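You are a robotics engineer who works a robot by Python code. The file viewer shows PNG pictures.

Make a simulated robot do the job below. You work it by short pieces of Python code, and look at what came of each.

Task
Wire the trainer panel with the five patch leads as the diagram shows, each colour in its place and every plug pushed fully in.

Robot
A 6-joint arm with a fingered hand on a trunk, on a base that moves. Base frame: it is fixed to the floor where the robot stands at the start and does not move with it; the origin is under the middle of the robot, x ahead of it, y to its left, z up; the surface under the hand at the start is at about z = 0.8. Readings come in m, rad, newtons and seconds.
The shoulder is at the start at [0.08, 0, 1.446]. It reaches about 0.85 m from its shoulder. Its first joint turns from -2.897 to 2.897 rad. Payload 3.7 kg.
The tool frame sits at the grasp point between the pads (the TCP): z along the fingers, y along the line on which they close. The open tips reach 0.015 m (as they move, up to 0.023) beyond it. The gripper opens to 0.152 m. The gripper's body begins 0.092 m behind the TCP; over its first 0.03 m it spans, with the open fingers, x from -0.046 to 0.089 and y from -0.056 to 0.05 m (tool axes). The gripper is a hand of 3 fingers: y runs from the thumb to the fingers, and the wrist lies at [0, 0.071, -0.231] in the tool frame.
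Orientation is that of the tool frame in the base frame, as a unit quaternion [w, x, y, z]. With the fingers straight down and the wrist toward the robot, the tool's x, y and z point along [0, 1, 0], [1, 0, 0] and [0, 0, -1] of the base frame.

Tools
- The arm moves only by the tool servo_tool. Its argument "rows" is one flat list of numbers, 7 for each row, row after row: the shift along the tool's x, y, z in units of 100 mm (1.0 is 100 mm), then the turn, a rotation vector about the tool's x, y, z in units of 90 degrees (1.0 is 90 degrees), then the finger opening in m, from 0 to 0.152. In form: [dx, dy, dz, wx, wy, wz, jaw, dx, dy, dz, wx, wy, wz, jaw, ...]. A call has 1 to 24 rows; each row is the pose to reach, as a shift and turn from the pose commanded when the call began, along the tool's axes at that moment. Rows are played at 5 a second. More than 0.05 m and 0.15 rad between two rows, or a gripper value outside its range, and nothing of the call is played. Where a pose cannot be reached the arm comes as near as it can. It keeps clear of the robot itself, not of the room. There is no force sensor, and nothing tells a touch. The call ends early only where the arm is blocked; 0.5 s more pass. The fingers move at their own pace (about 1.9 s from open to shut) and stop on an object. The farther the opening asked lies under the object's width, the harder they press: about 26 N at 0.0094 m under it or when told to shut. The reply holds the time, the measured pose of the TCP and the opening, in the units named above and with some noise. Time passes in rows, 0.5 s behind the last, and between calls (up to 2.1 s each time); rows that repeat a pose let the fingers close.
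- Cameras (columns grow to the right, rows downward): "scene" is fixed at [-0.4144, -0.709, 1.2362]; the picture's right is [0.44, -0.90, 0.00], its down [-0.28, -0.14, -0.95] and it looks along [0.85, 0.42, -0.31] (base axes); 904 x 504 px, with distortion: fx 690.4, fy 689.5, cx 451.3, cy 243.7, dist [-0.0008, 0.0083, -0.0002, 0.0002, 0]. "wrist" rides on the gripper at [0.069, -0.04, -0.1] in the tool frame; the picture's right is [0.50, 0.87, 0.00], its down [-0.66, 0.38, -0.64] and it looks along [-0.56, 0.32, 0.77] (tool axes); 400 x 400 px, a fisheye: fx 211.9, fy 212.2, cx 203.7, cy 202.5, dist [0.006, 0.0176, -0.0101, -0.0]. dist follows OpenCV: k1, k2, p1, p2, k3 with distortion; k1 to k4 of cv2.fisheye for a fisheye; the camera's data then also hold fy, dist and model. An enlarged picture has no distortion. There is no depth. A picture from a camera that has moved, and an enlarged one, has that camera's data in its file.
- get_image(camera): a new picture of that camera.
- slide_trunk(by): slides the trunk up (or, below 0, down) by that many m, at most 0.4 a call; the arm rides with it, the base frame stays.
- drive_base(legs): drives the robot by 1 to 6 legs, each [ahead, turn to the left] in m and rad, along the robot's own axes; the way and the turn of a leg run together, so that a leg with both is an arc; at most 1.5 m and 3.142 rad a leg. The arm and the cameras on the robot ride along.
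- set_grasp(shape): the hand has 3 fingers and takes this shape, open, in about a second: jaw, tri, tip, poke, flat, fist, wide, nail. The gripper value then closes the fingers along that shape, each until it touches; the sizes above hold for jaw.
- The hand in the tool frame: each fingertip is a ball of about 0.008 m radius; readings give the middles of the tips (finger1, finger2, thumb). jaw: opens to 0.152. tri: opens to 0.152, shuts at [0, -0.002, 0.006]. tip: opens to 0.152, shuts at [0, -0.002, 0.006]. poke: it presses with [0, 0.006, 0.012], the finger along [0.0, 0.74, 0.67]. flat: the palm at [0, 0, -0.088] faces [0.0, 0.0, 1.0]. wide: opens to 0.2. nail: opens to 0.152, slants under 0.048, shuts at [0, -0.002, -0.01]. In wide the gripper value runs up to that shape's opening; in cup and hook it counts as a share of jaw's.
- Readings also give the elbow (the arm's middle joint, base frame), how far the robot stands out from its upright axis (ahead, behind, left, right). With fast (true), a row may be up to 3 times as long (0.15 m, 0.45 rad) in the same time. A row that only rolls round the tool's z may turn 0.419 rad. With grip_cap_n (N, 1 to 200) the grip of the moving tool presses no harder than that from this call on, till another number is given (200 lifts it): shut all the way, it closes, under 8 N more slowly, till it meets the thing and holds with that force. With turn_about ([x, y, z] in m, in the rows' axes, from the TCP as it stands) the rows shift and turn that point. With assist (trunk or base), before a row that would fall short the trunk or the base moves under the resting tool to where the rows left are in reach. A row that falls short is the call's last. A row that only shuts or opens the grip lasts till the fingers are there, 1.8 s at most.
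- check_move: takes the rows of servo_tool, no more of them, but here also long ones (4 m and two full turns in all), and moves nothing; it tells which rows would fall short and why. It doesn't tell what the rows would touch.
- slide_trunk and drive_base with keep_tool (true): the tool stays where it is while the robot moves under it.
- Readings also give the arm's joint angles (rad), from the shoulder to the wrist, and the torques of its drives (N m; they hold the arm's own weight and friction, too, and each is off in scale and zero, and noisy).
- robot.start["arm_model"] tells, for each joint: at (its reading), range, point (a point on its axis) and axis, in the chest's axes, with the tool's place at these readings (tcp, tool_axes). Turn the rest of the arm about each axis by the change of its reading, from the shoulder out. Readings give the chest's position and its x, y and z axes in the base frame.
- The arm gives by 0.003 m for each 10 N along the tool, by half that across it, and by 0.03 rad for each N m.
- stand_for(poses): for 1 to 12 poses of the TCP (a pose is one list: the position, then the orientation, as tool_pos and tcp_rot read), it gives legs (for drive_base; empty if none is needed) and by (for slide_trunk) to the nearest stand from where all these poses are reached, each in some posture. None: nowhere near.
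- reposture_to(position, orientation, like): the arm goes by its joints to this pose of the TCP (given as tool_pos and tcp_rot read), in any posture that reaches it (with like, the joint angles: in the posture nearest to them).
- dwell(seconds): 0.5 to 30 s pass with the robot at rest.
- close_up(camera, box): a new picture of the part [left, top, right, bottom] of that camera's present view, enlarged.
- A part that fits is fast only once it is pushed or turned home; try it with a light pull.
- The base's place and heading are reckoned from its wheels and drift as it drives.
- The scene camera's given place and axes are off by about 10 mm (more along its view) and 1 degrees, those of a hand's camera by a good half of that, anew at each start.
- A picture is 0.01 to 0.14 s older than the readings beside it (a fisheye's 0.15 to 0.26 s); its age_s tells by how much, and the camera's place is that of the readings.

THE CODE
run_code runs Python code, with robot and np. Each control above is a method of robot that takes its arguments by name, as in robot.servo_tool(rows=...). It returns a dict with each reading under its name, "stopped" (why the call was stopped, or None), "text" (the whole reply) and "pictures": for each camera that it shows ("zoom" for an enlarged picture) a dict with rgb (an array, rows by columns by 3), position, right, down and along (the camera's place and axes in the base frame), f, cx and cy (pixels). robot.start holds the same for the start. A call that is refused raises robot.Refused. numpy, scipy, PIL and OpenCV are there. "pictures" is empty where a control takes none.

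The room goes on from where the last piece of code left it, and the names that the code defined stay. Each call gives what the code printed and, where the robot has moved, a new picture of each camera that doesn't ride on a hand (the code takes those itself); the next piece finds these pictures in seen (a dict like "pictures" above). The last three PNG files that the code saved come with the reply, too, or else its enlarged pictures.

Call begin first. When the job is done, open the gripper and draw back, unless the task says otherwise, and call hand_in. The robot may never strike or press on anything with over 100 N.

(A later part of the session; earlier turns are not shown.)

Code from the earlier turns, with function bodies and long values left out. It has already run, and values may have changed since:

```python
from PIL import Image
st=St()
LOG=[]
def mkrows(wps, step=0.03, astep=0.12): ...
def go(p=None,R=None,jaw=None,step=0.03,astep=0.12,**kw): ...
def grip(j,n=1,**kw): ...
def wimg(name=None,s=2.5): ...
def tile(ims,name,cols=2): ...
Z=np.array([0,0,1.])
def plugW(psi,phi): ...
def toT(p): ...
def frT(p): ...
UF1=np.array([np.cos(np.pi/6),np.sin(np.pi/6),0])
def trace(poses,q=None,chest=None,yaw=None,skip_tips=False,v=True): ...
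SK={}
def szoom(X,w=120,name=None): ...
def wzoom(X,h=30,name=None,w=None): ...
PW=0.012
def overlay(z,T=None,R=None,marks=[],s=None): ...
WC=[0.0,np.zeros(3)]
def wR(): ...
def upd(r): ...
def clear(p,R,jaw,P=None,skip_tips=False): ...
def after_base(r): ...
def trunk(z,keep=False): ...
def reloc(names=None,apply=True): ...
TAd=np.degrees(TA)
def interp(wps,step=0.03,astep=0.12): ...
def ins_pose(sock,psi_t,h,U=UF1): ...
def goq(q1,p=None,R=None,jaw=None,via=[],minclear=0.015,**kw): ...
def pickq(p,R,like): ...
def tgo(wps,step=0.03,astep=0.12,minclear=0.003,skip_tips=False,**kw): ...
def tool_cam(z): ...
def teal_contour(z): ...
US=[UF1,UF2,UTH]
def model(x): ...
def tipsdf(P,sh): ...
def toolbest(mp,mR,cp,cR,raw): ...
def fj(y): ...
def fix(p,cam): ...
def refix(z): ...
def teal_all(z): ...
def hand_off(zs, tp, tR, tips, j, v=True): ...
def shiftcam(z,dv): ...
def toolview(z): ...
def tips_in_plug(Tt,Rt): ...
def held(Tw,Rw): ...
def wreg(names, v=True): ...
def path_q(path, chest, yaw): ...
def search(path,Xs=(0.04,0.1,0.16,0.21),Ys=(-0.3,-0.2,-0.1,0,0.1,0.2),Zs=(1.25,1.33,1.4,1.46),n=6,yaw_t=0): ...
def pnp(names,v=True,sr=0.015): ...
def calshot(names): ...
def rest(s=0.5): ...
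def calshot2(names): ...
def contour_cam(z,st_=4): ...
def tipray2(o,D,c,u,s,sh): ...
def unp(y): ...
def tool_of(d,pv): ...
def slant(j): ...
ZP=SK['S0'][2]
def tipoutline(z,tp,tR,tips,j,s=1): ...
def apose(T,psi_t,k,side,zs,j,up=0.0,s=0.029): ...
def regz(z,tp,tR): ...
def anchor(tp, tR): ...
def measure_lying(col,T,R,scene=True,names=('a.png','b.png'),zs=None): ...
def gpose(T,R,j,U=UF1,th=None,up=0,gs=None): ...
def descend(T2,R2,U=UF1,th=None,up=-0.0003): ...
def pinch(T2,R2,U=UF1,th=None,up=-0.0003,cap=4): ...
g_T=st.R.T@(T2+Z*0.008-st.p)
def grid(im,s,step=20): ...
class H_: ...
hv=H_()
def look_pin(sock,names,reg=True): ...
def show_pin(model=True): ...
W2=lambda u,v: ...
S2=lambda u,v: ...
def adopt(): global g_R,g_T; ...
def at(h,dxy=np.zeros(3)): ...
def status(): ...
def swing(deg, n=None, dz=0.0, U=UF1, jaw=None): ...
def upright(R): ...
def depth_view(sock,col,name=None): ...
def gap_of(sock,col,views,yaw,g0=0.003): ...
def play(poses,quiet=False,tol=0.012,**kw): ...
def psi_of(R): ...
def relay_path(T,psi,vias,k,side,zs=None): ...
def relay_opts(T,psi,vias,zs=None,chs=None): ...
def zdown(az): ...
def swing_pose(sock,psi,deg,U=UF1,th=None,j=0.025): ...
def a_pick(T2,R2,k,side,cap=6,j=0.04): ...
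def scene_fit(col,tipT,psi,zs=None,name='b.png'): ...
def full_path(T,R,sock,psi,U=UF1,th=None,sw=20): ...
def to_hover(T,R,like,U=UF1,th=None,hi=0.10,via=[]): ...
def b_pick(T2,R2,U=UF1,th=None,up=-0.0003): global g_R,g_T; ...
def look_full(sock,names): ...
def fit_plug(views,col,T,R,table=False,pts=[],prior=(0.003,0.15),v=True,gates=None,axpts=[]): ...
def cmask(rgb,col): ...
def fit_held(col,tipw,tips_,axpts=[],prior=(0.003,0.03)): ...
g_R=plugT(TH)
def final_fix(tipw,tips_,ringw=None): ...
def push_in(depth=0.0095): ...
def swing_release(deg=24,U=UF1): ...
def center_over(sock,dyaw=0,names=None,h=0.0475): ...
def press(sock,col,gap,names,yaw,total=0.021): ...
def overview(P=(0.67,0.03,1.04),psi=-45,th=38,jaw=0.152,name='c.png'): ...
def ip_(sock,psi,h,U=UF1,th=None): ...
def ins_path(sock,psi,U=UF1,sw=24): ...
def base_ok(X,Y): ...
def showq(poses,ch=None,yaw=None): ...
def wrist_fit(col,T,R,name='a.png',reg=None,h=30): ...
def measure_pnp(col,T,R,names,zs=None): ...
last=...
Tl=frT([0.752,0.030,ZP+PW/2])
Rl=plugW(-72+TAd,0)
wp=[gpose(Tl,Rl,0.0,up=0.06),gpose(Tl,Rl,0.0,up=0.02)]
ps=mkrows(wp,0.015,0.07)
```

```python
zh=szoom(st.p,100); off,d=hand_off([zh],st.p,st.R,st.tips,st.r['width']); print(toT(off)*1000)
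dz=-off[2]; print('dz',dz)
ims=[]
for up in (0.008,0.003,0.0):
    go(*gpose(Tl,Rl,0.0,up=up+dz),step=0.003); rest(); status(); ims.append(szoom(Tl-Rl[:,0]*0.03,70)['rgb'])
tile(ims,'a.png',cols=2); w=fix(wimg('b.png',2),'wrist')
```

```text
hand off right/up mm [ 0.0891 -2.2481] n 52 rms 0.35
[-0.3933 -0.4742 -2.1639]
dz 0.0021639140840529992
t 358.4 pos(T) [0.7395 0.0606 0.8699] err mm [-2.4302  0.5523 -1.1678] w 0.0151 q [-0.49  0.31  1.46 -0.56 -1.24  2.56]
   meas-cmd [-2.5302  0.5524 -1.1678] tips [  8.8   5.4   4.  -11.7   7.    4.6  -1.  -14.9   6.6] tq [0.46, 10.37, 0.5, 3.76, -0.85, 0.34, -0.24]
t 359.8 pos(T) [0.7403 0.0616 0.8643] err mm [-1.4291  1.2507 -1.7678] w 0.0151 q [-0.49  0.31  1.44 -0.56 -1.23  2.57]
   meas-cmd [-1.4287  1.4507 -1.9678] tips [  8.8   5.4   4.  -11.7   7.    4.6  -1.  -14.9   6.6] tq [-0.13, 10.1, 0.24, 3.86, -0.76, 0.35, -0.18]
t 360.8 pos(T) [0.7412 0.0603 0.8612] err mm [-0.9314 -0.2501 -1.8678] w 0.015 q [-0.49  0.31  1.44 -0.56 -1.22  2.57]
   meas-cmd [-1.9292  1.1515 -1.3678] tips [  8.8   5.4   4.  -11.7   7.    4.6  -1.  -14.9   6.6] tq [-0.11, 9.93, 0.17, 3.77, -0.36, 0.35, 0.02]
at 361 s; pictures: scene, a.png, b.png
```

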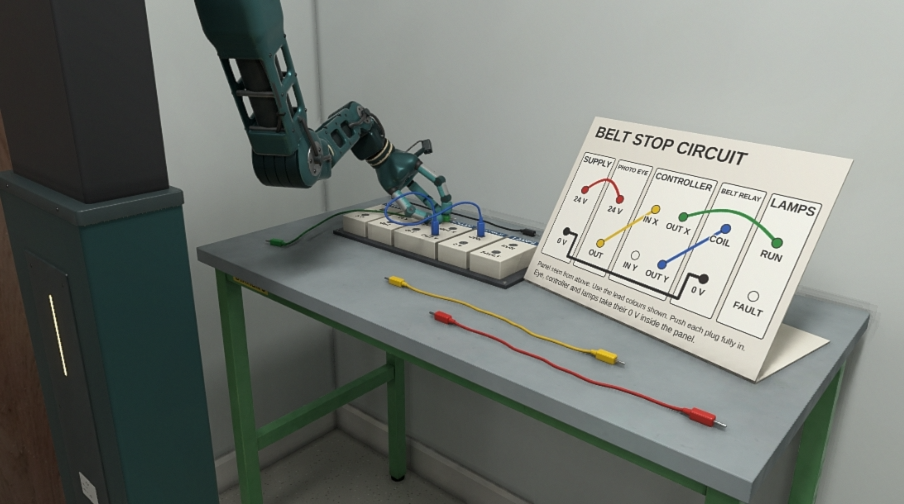

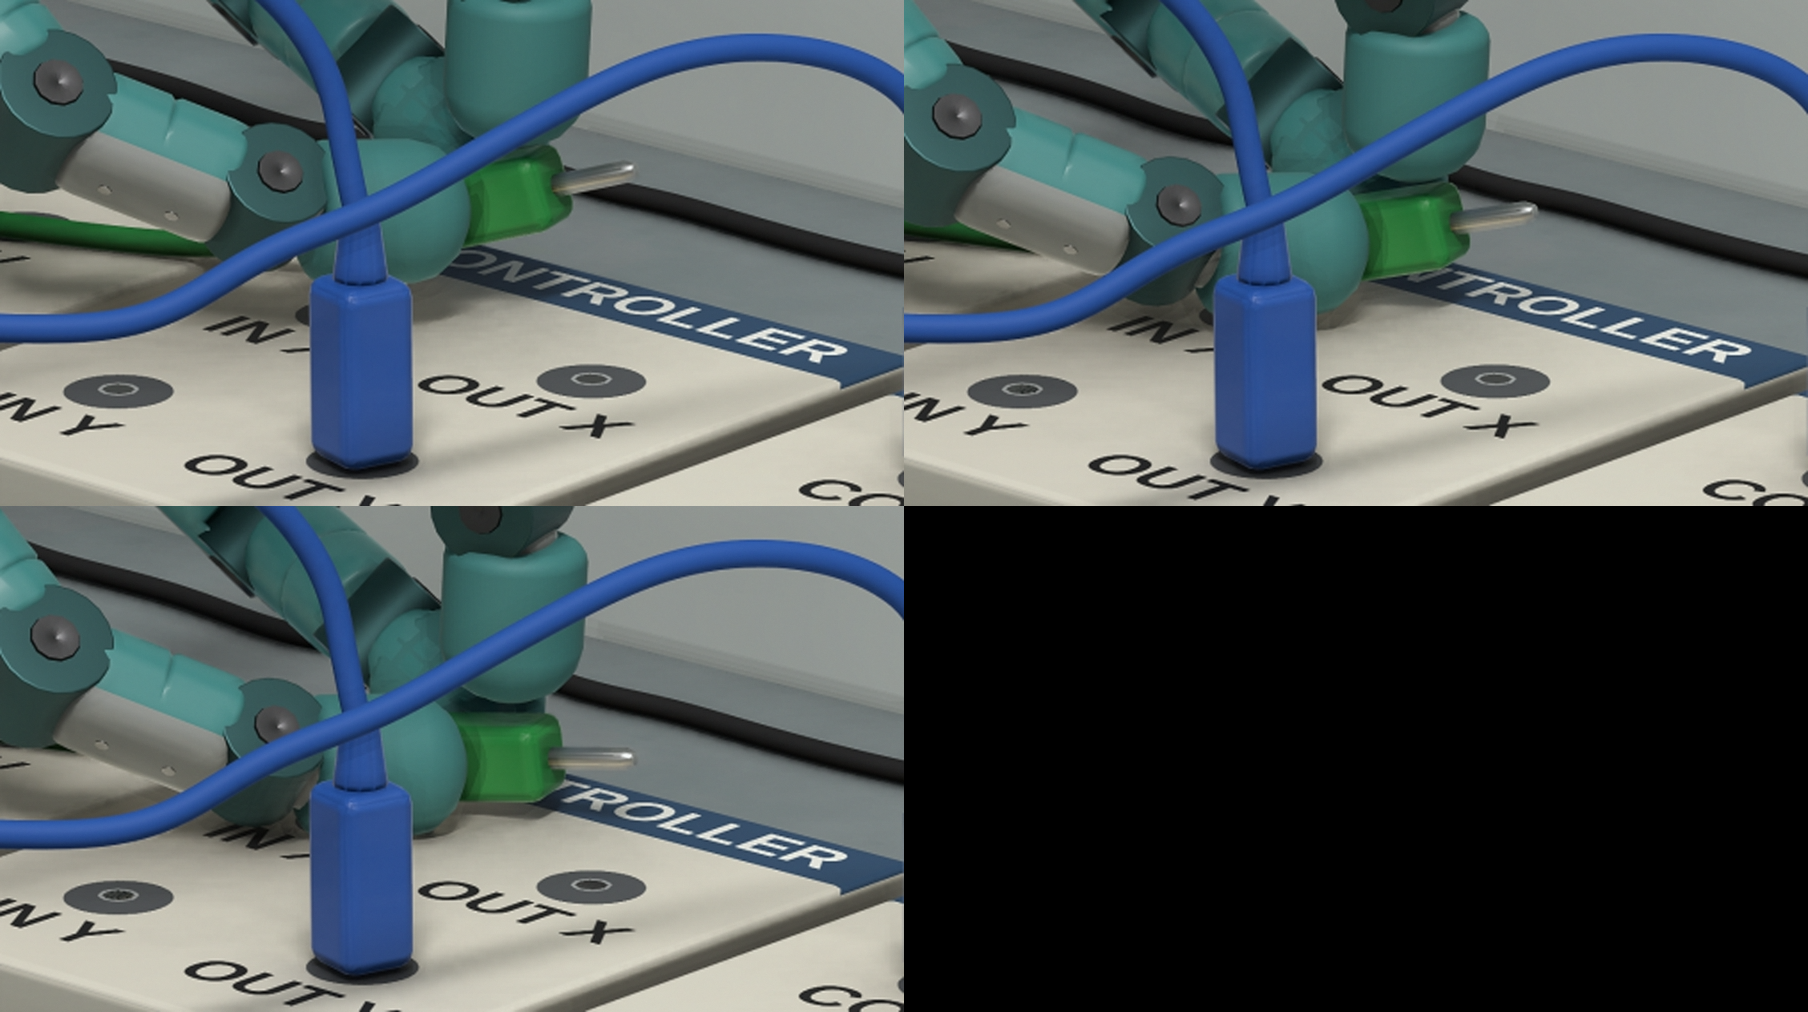

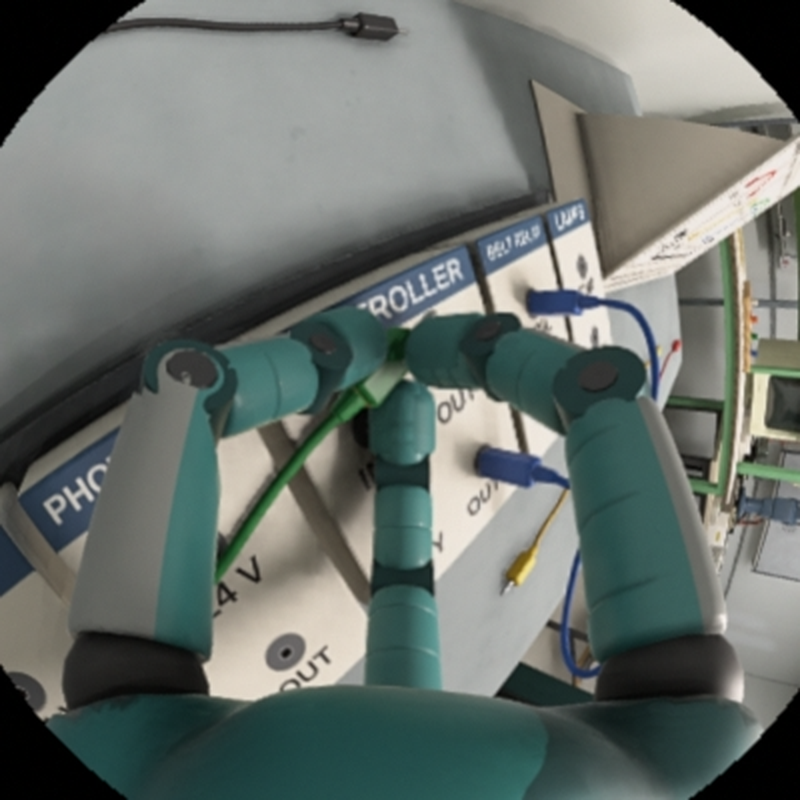

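```python
go(*gpose(Tl,Rl,0.0,up=dz-0.0015),step=0.003); rest(); status(); ims=[szoom(Tl-Rl[:,0]*0.03,70)['rgb']]
play([gpose(Tl,Rl,j,up=dz-0.001) for j in (0.017,0.02,0.024,0.026)]); rest(); status(); z=szoom(Tl-Rl[:,0]*0.03,70); ims.append(z['rgb'])
off,d=hand_off([szoom(st.p,100)],st.p,st.R,st.tips,st.r['width'])
tile(ims,'a.png',cols=2); w=fix(wimg('b.png',2),'wrist')
```

```text
t 362.1 pos(T) [0.7397 0.0607 0.8609] err mm [-2.2302  0.552  -0.6678] w 0.0146 q [-0.49  0.31  1.43 -0.56 -1.21  2.58]
   meas-cmd [-2.2302  0.552  -1.0678] tips [  3.    1.7   1.4 -10.4   7.4   4.9   0.2 -14.5   4.4] tq [0.22, 9.34, 0.08, 3.31, -0.09, 0.25, 0.01]
t 364.3 pos(T) [0.7416 0.0587 0.8634] err mm [-1.0282  0.2256 -1.3274] w 0.0271 q [-0.49  0.31  1.44 -0.56 -1.22  2.57]
   meas-cmd [-1.0271  0.9256 -1.1274] tips [ 13.7   8.3   3.3 -17.2   9.3   4.9   0.3 -20.3   5.8] tq [-0.03, 10.71, 0.41, 4.37, -0.84, 0.34, -0.14]
hand off right/up mm [-0.8576 -0.2192] n 33 rms 0.41
at 365 s; pictures: scene, a.png, b.png
```

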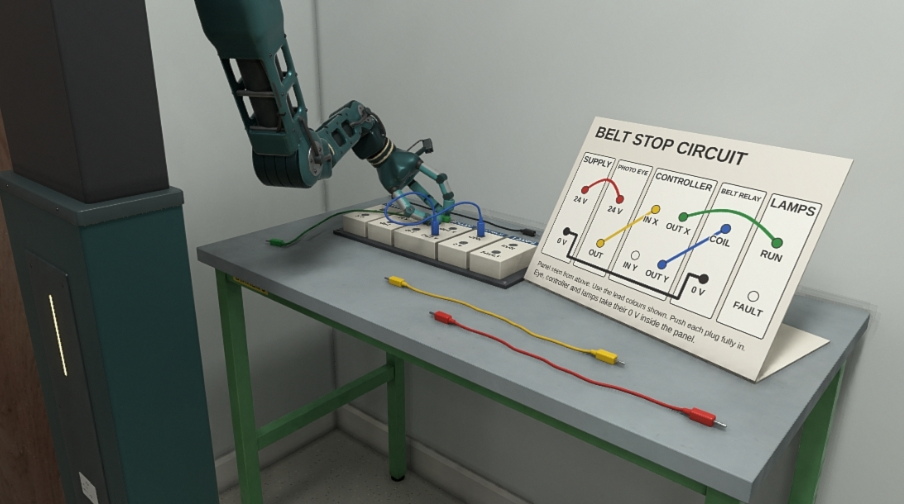

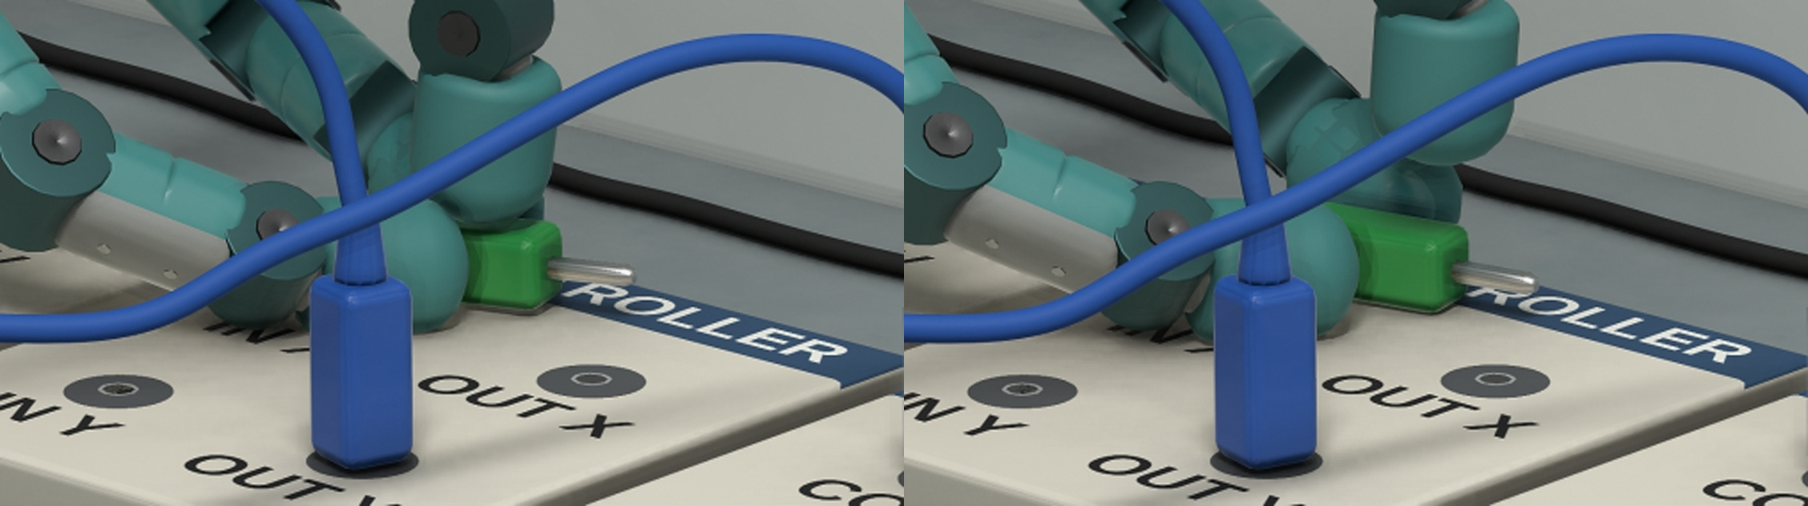

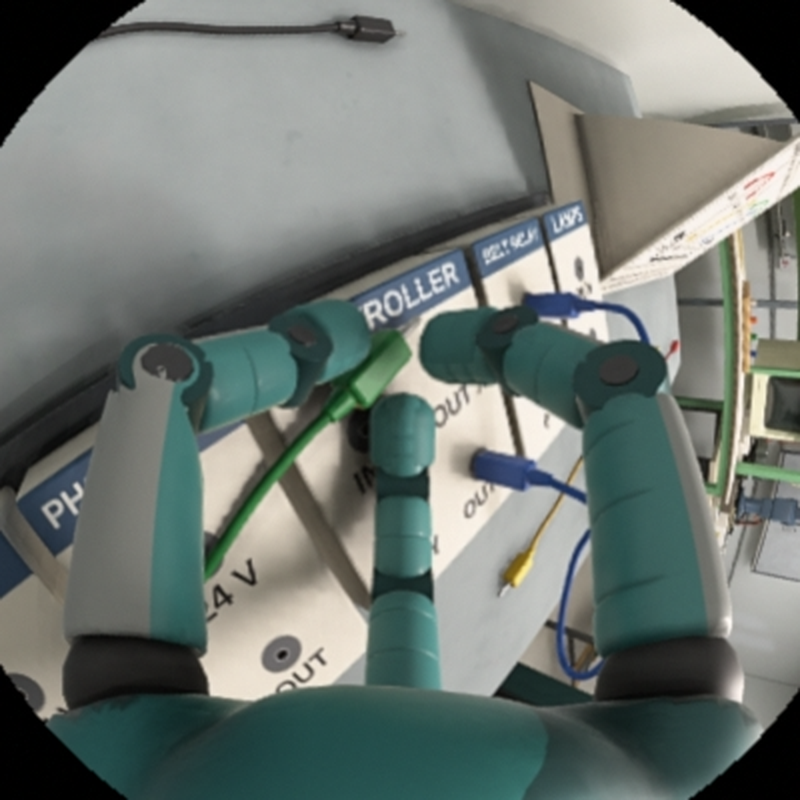

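```python
def b_close(T2,R2,U=UF1,th=None,up=-0.0003,cap=7):
    global g_T,g_R
    pinch(T2,R2,U,th,up); g_T=st.R.T@(T2-st.p); g_R=st.R.T@R2
    k3=[i for i in range(3) if np.linalg.norm(US[i]-U)<0.1][0]; k=[i for i in range(3) if i!=k3]
    for it in range(4):
        grip(0.0,2,grip_cap_n=cap,quiet=True); r3=st.tips[k3]@U; print('  r3 %.1f'%(r3*1000),'tips',st.tips.ravel()*1000)
        if r3<0.0075: break
    d=np.linalg.norm(st.tips[k[0]]-st.tips[k[1]]); print('side distance',d); return d>0.021 and r3<0.0075
Tc=Tl+Z*(dz-0.001)
zw=regz(wzoom(Tc-Rl[:,0]*0.028,45),st.p,st.R); T2,R2=fit_plug([zw],'green',Tc,Rl,table=True); Image.fromarray(overlay(zw,T2,R2)).save('a.png')
print(toT(T2-Tc)*1000)
```

```text
fit n [164] rms mm 0.17 tip(T) [0.7518 0.0298 0.8491] psi_t -75.7 a(T) [ 0.2466 -0.9691  0.    ]
[-0.249  -0.1811  0.    ]
at 365 s; pictures: a.png
```

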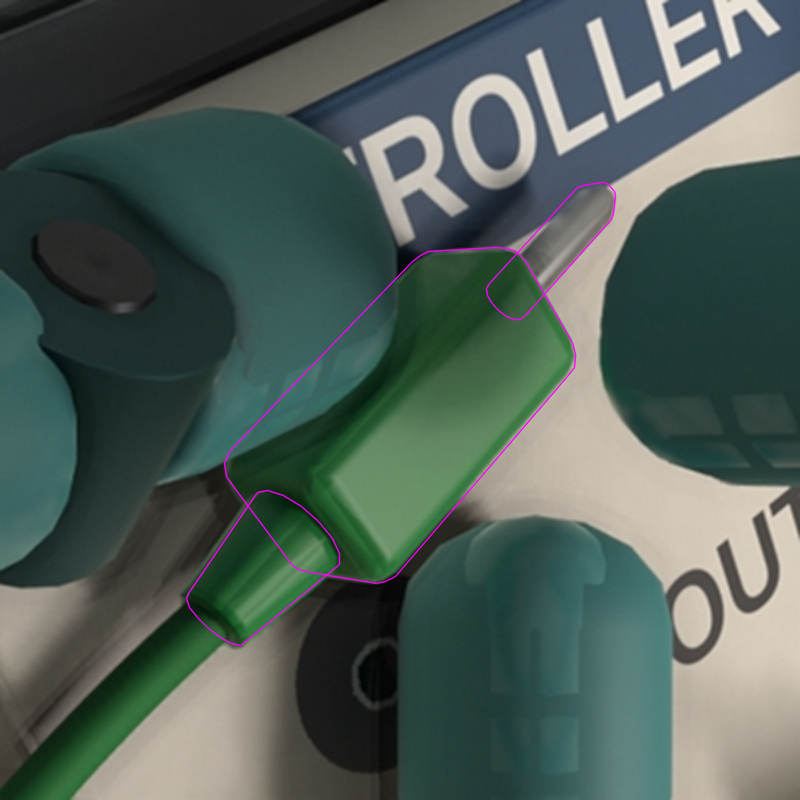

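```python
go(*gpose(T2,R2,0.026,up=0.0),quiet=True)
ok=b_close(T2,R2,up=0.0); print(ok); rest(); ims=[szoom(T2-R2[:,0]*0.03,70)['rgb']]
if ok:
    go(st.p+Z*0.008,step=0.004,quiet=True); go(st.p+Z*0.022,step=0.008); rest(); status(); ims.append(szoom(st.p,70)['rgb'])
tile(ims,'a.png',cols=2)
```

```text
tips [  9.3   5.7   4.4 -12.1   7.3   4.6  -0.1 -15.1   4.6]
t 367.8 pos(T) [0.7428 0.0606 0.8609] err mm [-1.0431 -0.2714 -1.1678] w 0.0172 q [-0.5   0.35  1.36 -0.6  -1.24  2.65]
tips [  9.3   5.7   4.4 -12.1   7.3   4.6  -0.1 -15.1   4.6]
  r3 6.8 tips [  5.6   3.9   1.7 -10.6   7.1   4.8  -0.1 -15.1   4.6]
side distance 0.02455870517759436
True
t 370.9 pos(T) [0.742  0.0599 0.892 ] err mm [-2.0439 -0.7698 -0.0678] w 0.0152 q [-0.5   0.36  1.47 -0.58 -1.33  2.58]
   meas-cmd [-1.9439 -0.77   -0.1678] tips [  5.6   3.9   1.7 -10.6   7.1   4.8  -0.1 -15.1   4.6] tq [0.04, 11.22, -0.18, 4.35, -0.88, 0.36, -0.13]
at 371 s; pictures: scene, a.png
```

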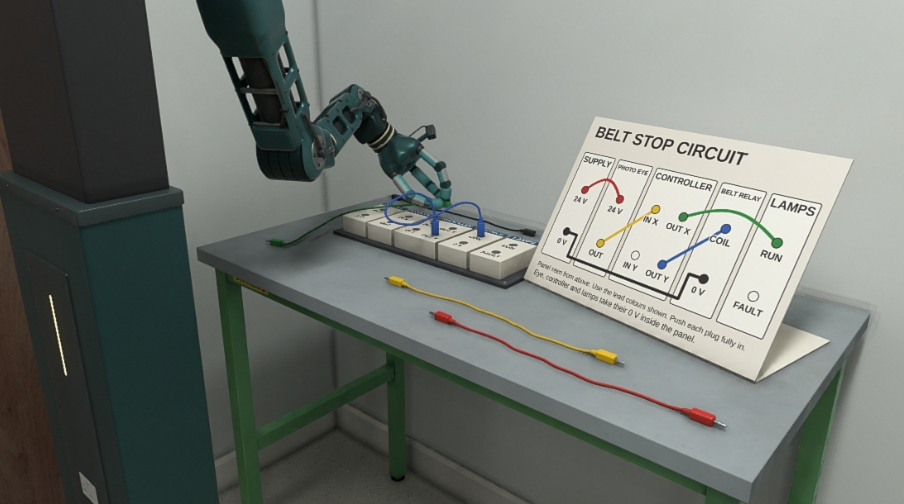

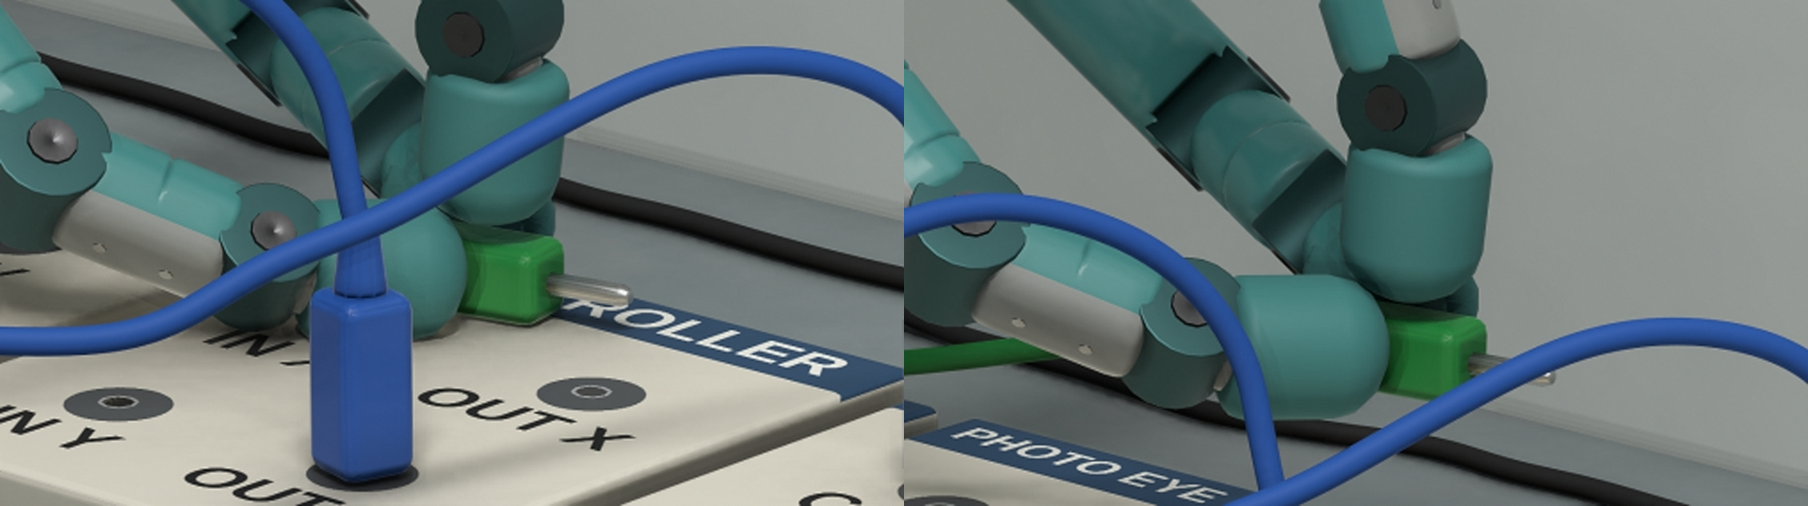

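```python
go(st.p-Z*0.022,step=0.008,quiet=True); ims=[]
for cap in (7.5,8):
    grip(0.0,3,grip_cap_n=cap,quiet=True); rest(); status(); ims.append(szoom(st.p,70)['rgb'])
tile(ims,'a.png',cols=2)
```

```text
meas-cmd [-1.4437 -0.6708 -1.3678] tips [  5.6   3.9   1.7 -10.6   7.1   4.8  -1.  -13.6   5.1] tq [0.36, 10.82, -0.02, 3.9, -0.86, 0.24, -0.11]
   meas-cmd [-1.4437 -0.6708 -1.2678] tips [  4.    1.8   0.2 -10.7   5.7   4.1  -1.  -13.6   5.1] tq [-0.02, 10.95, 0.47, 4.35, -0.85, 0.34, -0.16]
at 375 s; pictures: scene, a.png
```

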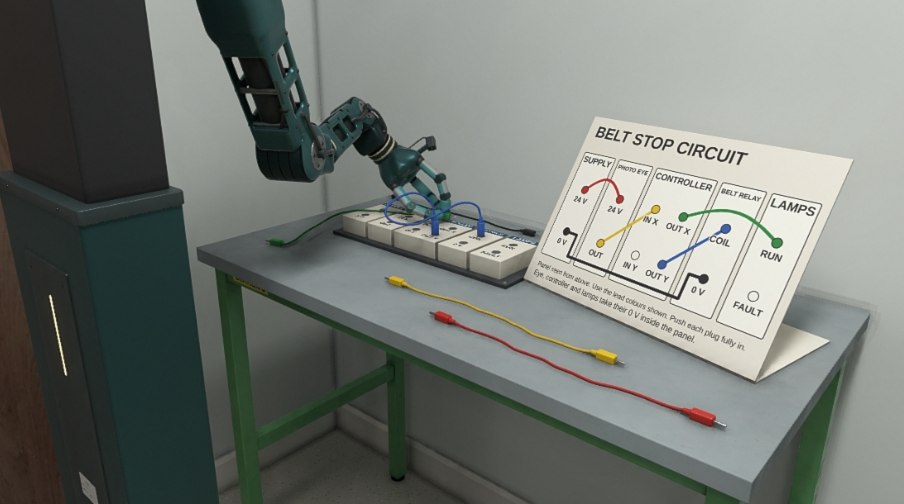

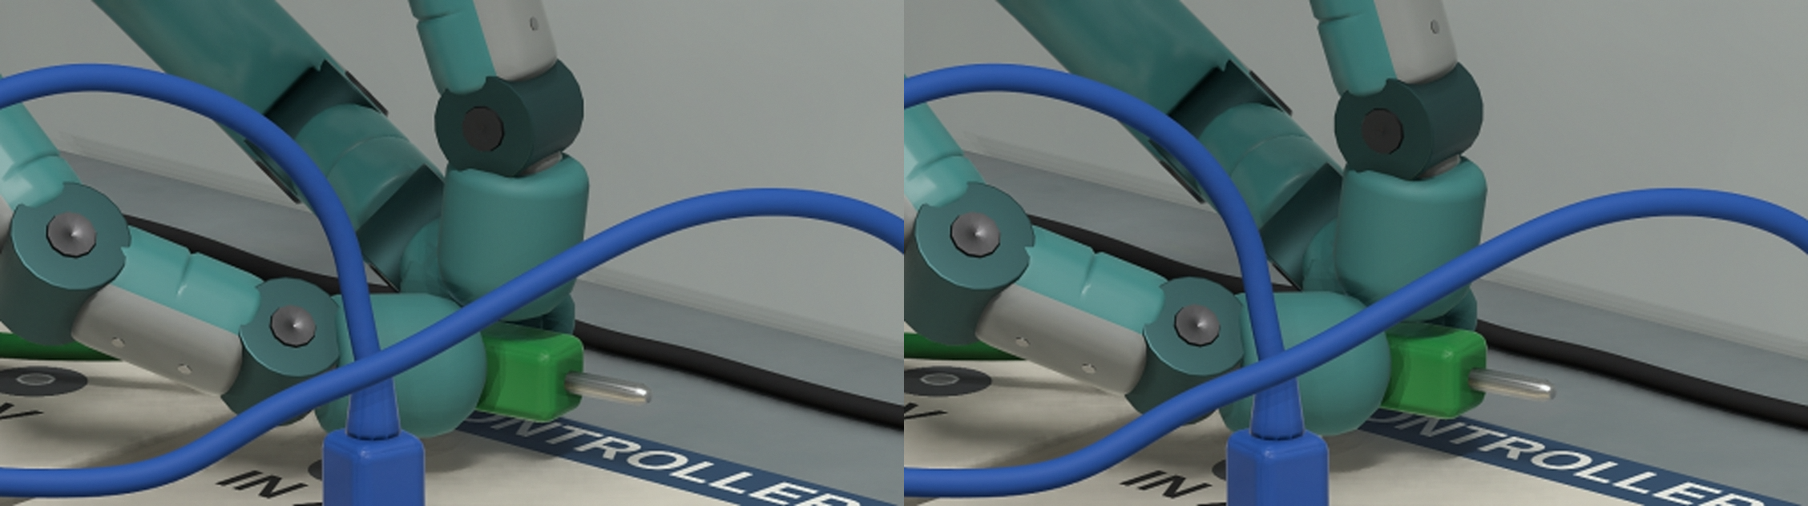

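```python
Rv=plugW(-72+TAd,90); hv.Rv=Rv
wp=[(st.p+Z*0.04,st.R,0.0),held(SK['OUTX']+frT([0.0,0.01,0.06]),Rv),held(SK['OUTX']+Z*0.014,Rv)]
ok=tgo(wp,step=0.012,astep=0.07); rest(); status()
NM=['INX','OUTX','P24','S24','POUT','S0','INY','B0','FAULT','RUN']
look_full('OUTX',NM); show_pin(True); w=wimg('c.png',2)
```

```text
trace: err 0.0002 marg 0.32 dq 0.08 clear (0.0223, 'panel', 6) qend [ 0.38  0.57  1.06  1.16 -1.63  2.23]
t 381.9 pos(T) [0.7267 0.0033 0.8864] err mm [-1.2784  0.4075 -1.8369] w 0.0158 q [ 0.39  0.57  1.05  1.15 -1.63  2.23]
   meas-cmd [-1.3777  0.8076 -1.6369] tips [  4.    1.8   0.2 -10.7   5.7   4.1   0.2 -15.    4.7] tq [-0.15, 12.23, 0.36, 3.23, 1.37, 0.01, -0.06]
pnp ['INX', 'OUTX', 'P24', 'S24', 'S0'] rot(T) deg [-0.1603  0.0988  0.0252] cam shift [ 0.4145 -0.8694 -0.2531] rms mrad 0.09 tcp true-cmd (T) [-0.5258 -1.2706 -0.9761]
at 383 s; pictures: scene, a.png, b.png, c.png
```

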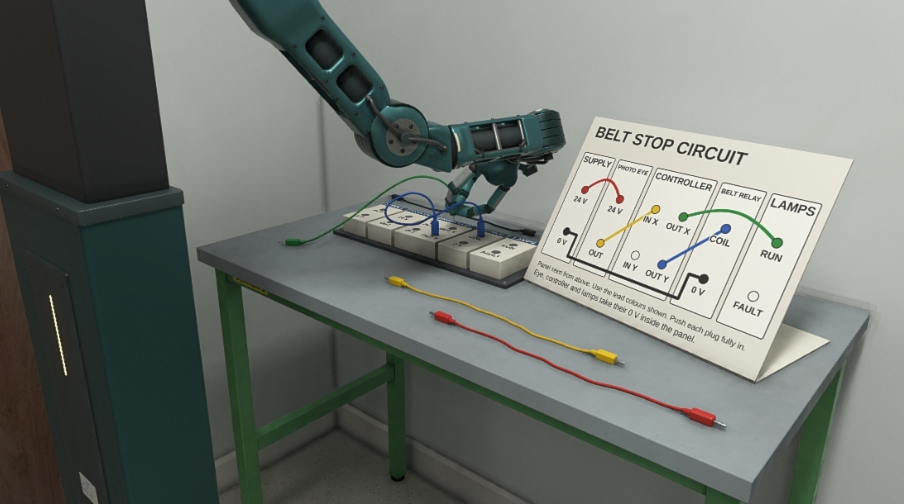

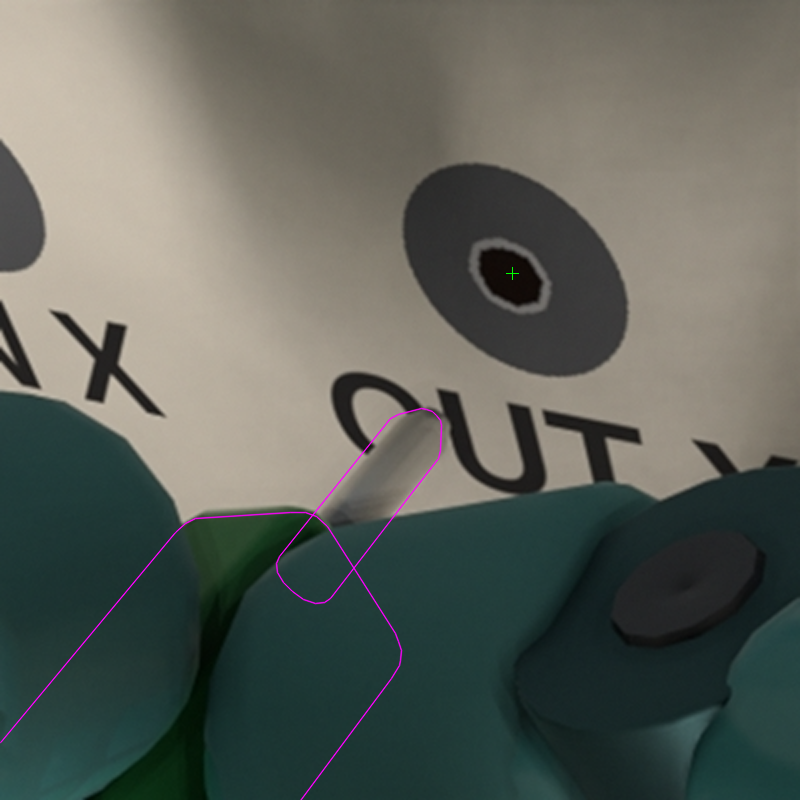

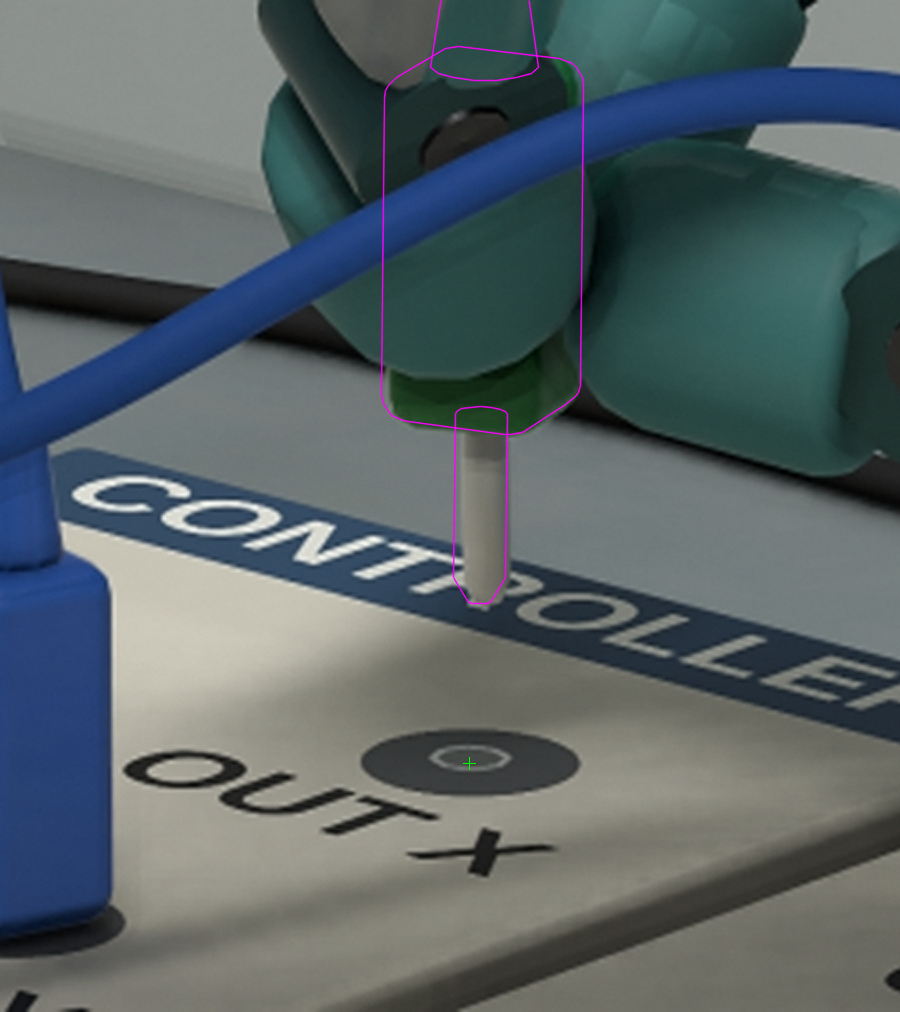

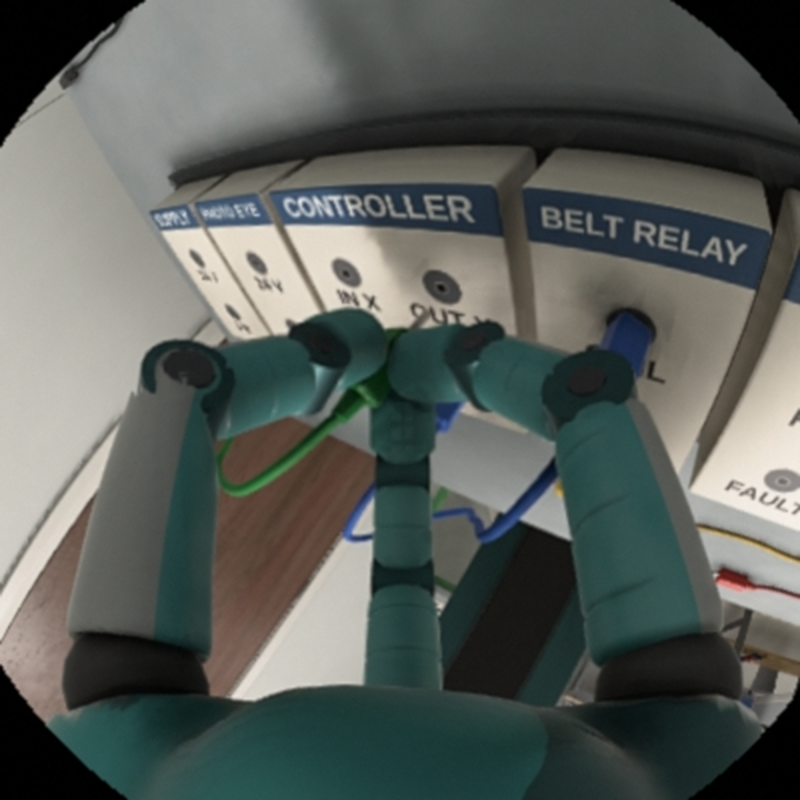

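```python
if fit_held('green',(434,421),(486,605)):
    adopt(); play(mkrows([at(0.006),at(0.002)],0.002,0.02)); look_pin('OUTX',NM); show_pin()
```

```text
tip-socket (T) mm [-0.643  -1.9109 12.8524] miss [0.17 0.17]
fit n [61, 112, 108, 109] rms mm 0.18 tip(T) [0.7233 0.0136 0.8548] psi_t -102.3 a(T) [-0.0089 -0.041  -0.9991]
fit tip-socket (T) [-0.6876 -2.0445 12.8672] axis(T) [-0.0089 -0.041  -0.9991] turn in hand deg [-5.1386 -1.91   -0.9315]
anchor shift(T) mm [-0.5258 -1.2706 -0.9761] deg [-0.1424  0.3602 -0.0546]
t 384.6 pos(T) [0.7265 0.0036 0.8755] err mm [-1.1101  1.2024 -0.4274] w 0.0158 q [ 0.4   0.58  0.96  1.19 -1.62  2.16]
pnp ['INX', 'P24', 'S24', 'S0'] rot(T) deg [0.0887 0.0984 0.0387] cam shift [-0.3146 -0.0379 -0.8407] rms mrad 0.03 tcp true-cmd (T) [-1.2322  0.8416 -0.3848]
at 385 s; pictures: scene, c.png, a.png, b.png
```

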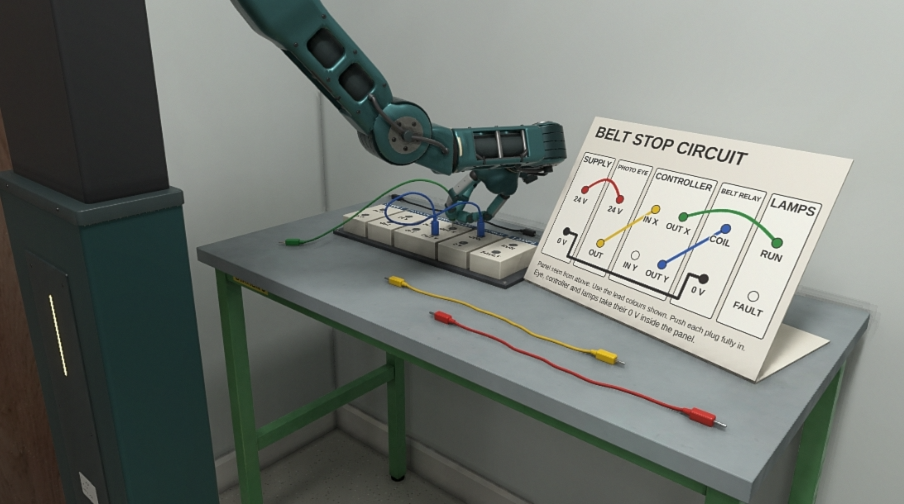

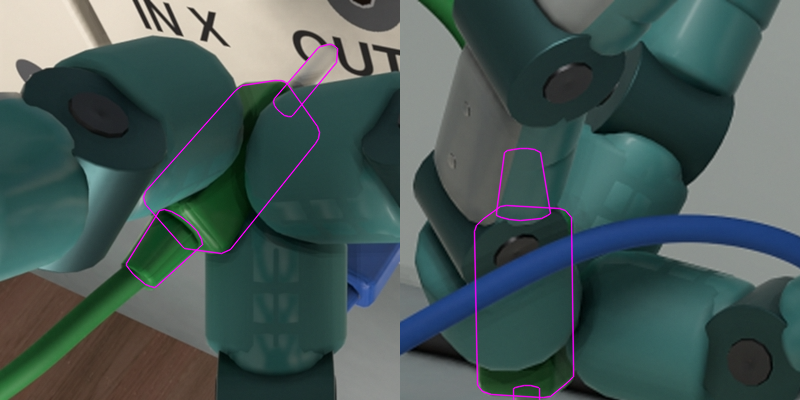

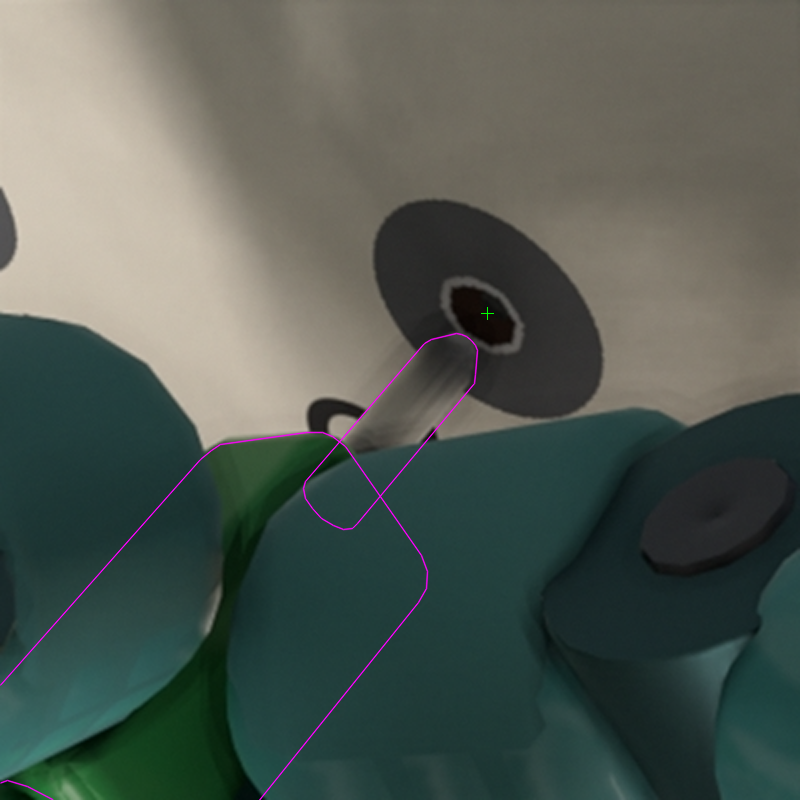

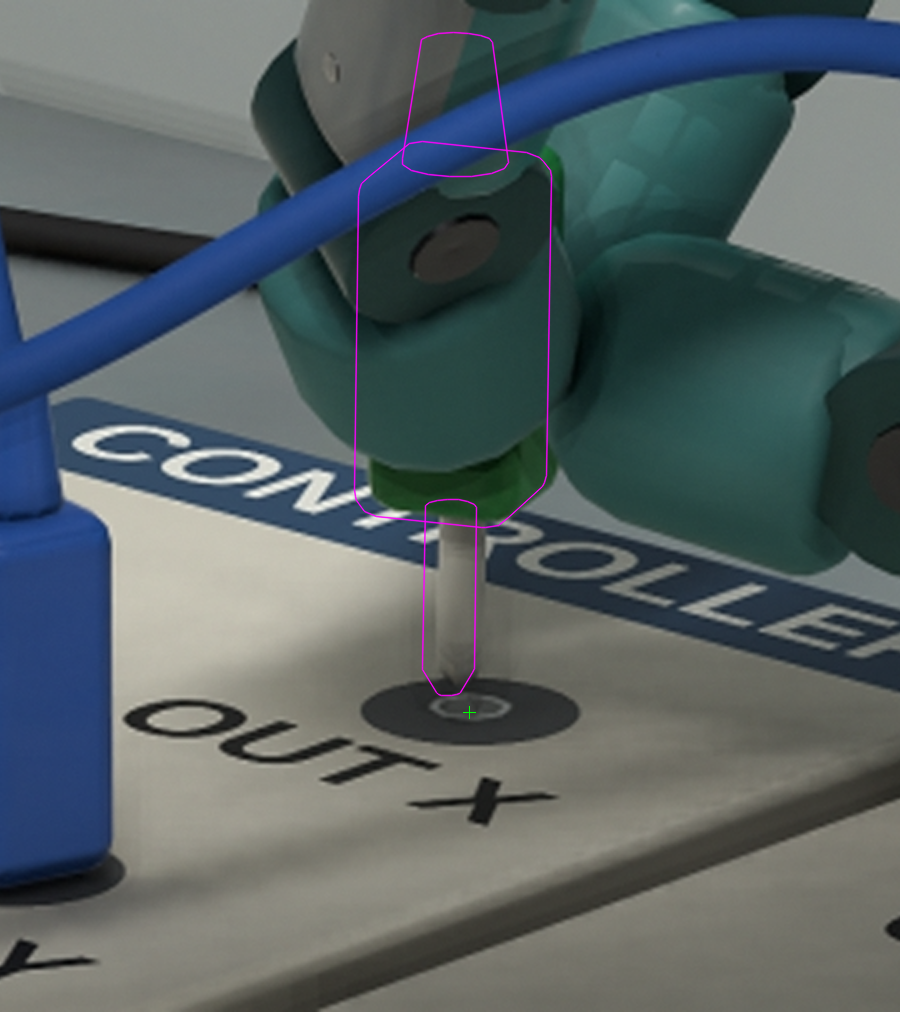

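```python
rest(1.0); look_pin('OUTX',NM); show_pin(); status()
```

```text
pnp ['INX', 'P24', 'S24', 'S0'] rot(T) deg [0.0839 0.0913 0.0409] cam shift [-0.2764 -0.0692 -0.8026] rms mrad 0.03 tcp true-cmd (T) [-1.2402  0.8596 -0.3602]
   meas-cmd [-1.0102  1.1022 -0.3274] tips [  4.    1.8   0.2 -10.7   5.7   4.1   0.2 -15.    4.7] tq [-0.17, 12.48, 0.38, 3.24, 1.34, 0.03, -0.02]
at 387 s; pictures: scene, a.png, b.png
```

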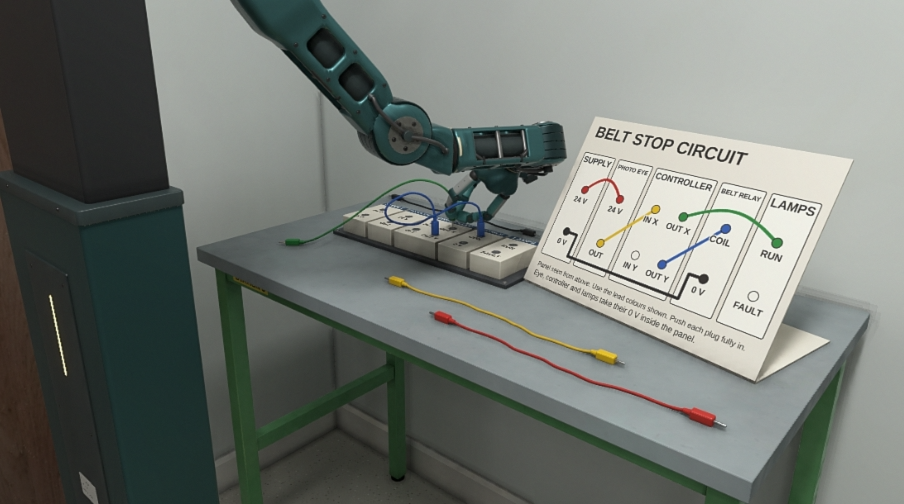

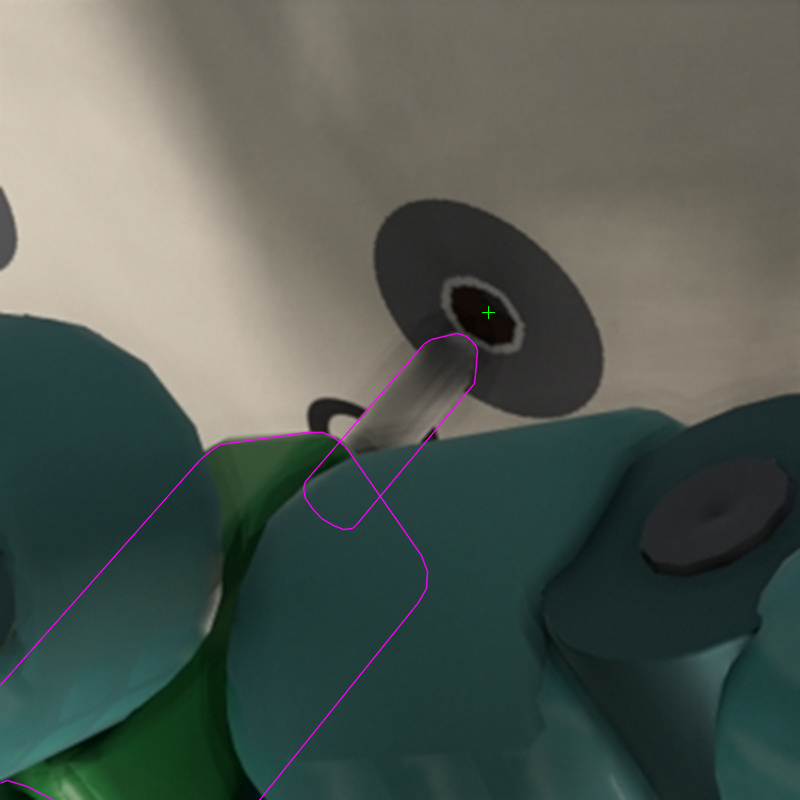

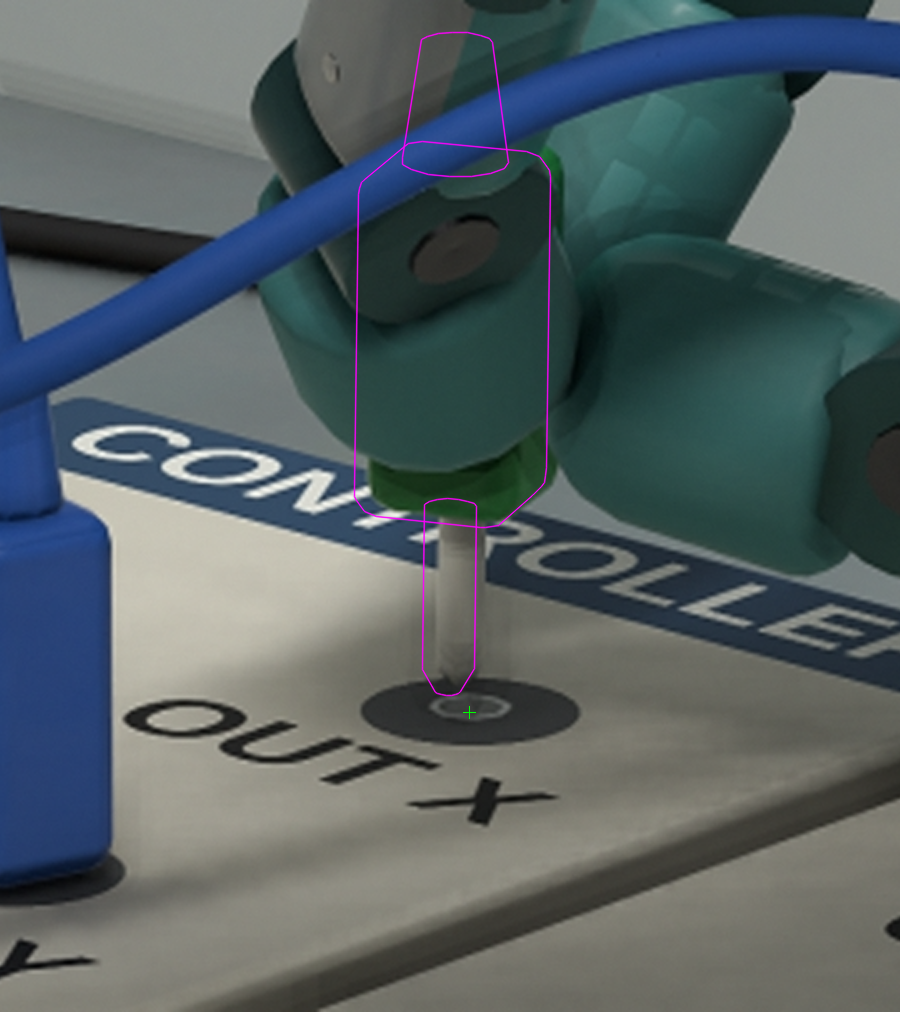

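```python
final_fix((467,346),(459,689),(483,315)); push_in()
```

```text
tip-socket (T) mm [-0.9784  0.2182  1.9951] miss [0.07 0.07] cmd error [-0.9784  0.2182 -0.0049]
   meas-cmd [0.0893 0.8005 1.1726] tips [  4.    1.8   0.2 -11.6   5.9   3.2   0.2 -15.    4.7] tq [-0.11, 12.43, 0.17, 3.34, 0.73, 0.09, -0.14]
at 390 s; pictures: scene, a.png
```

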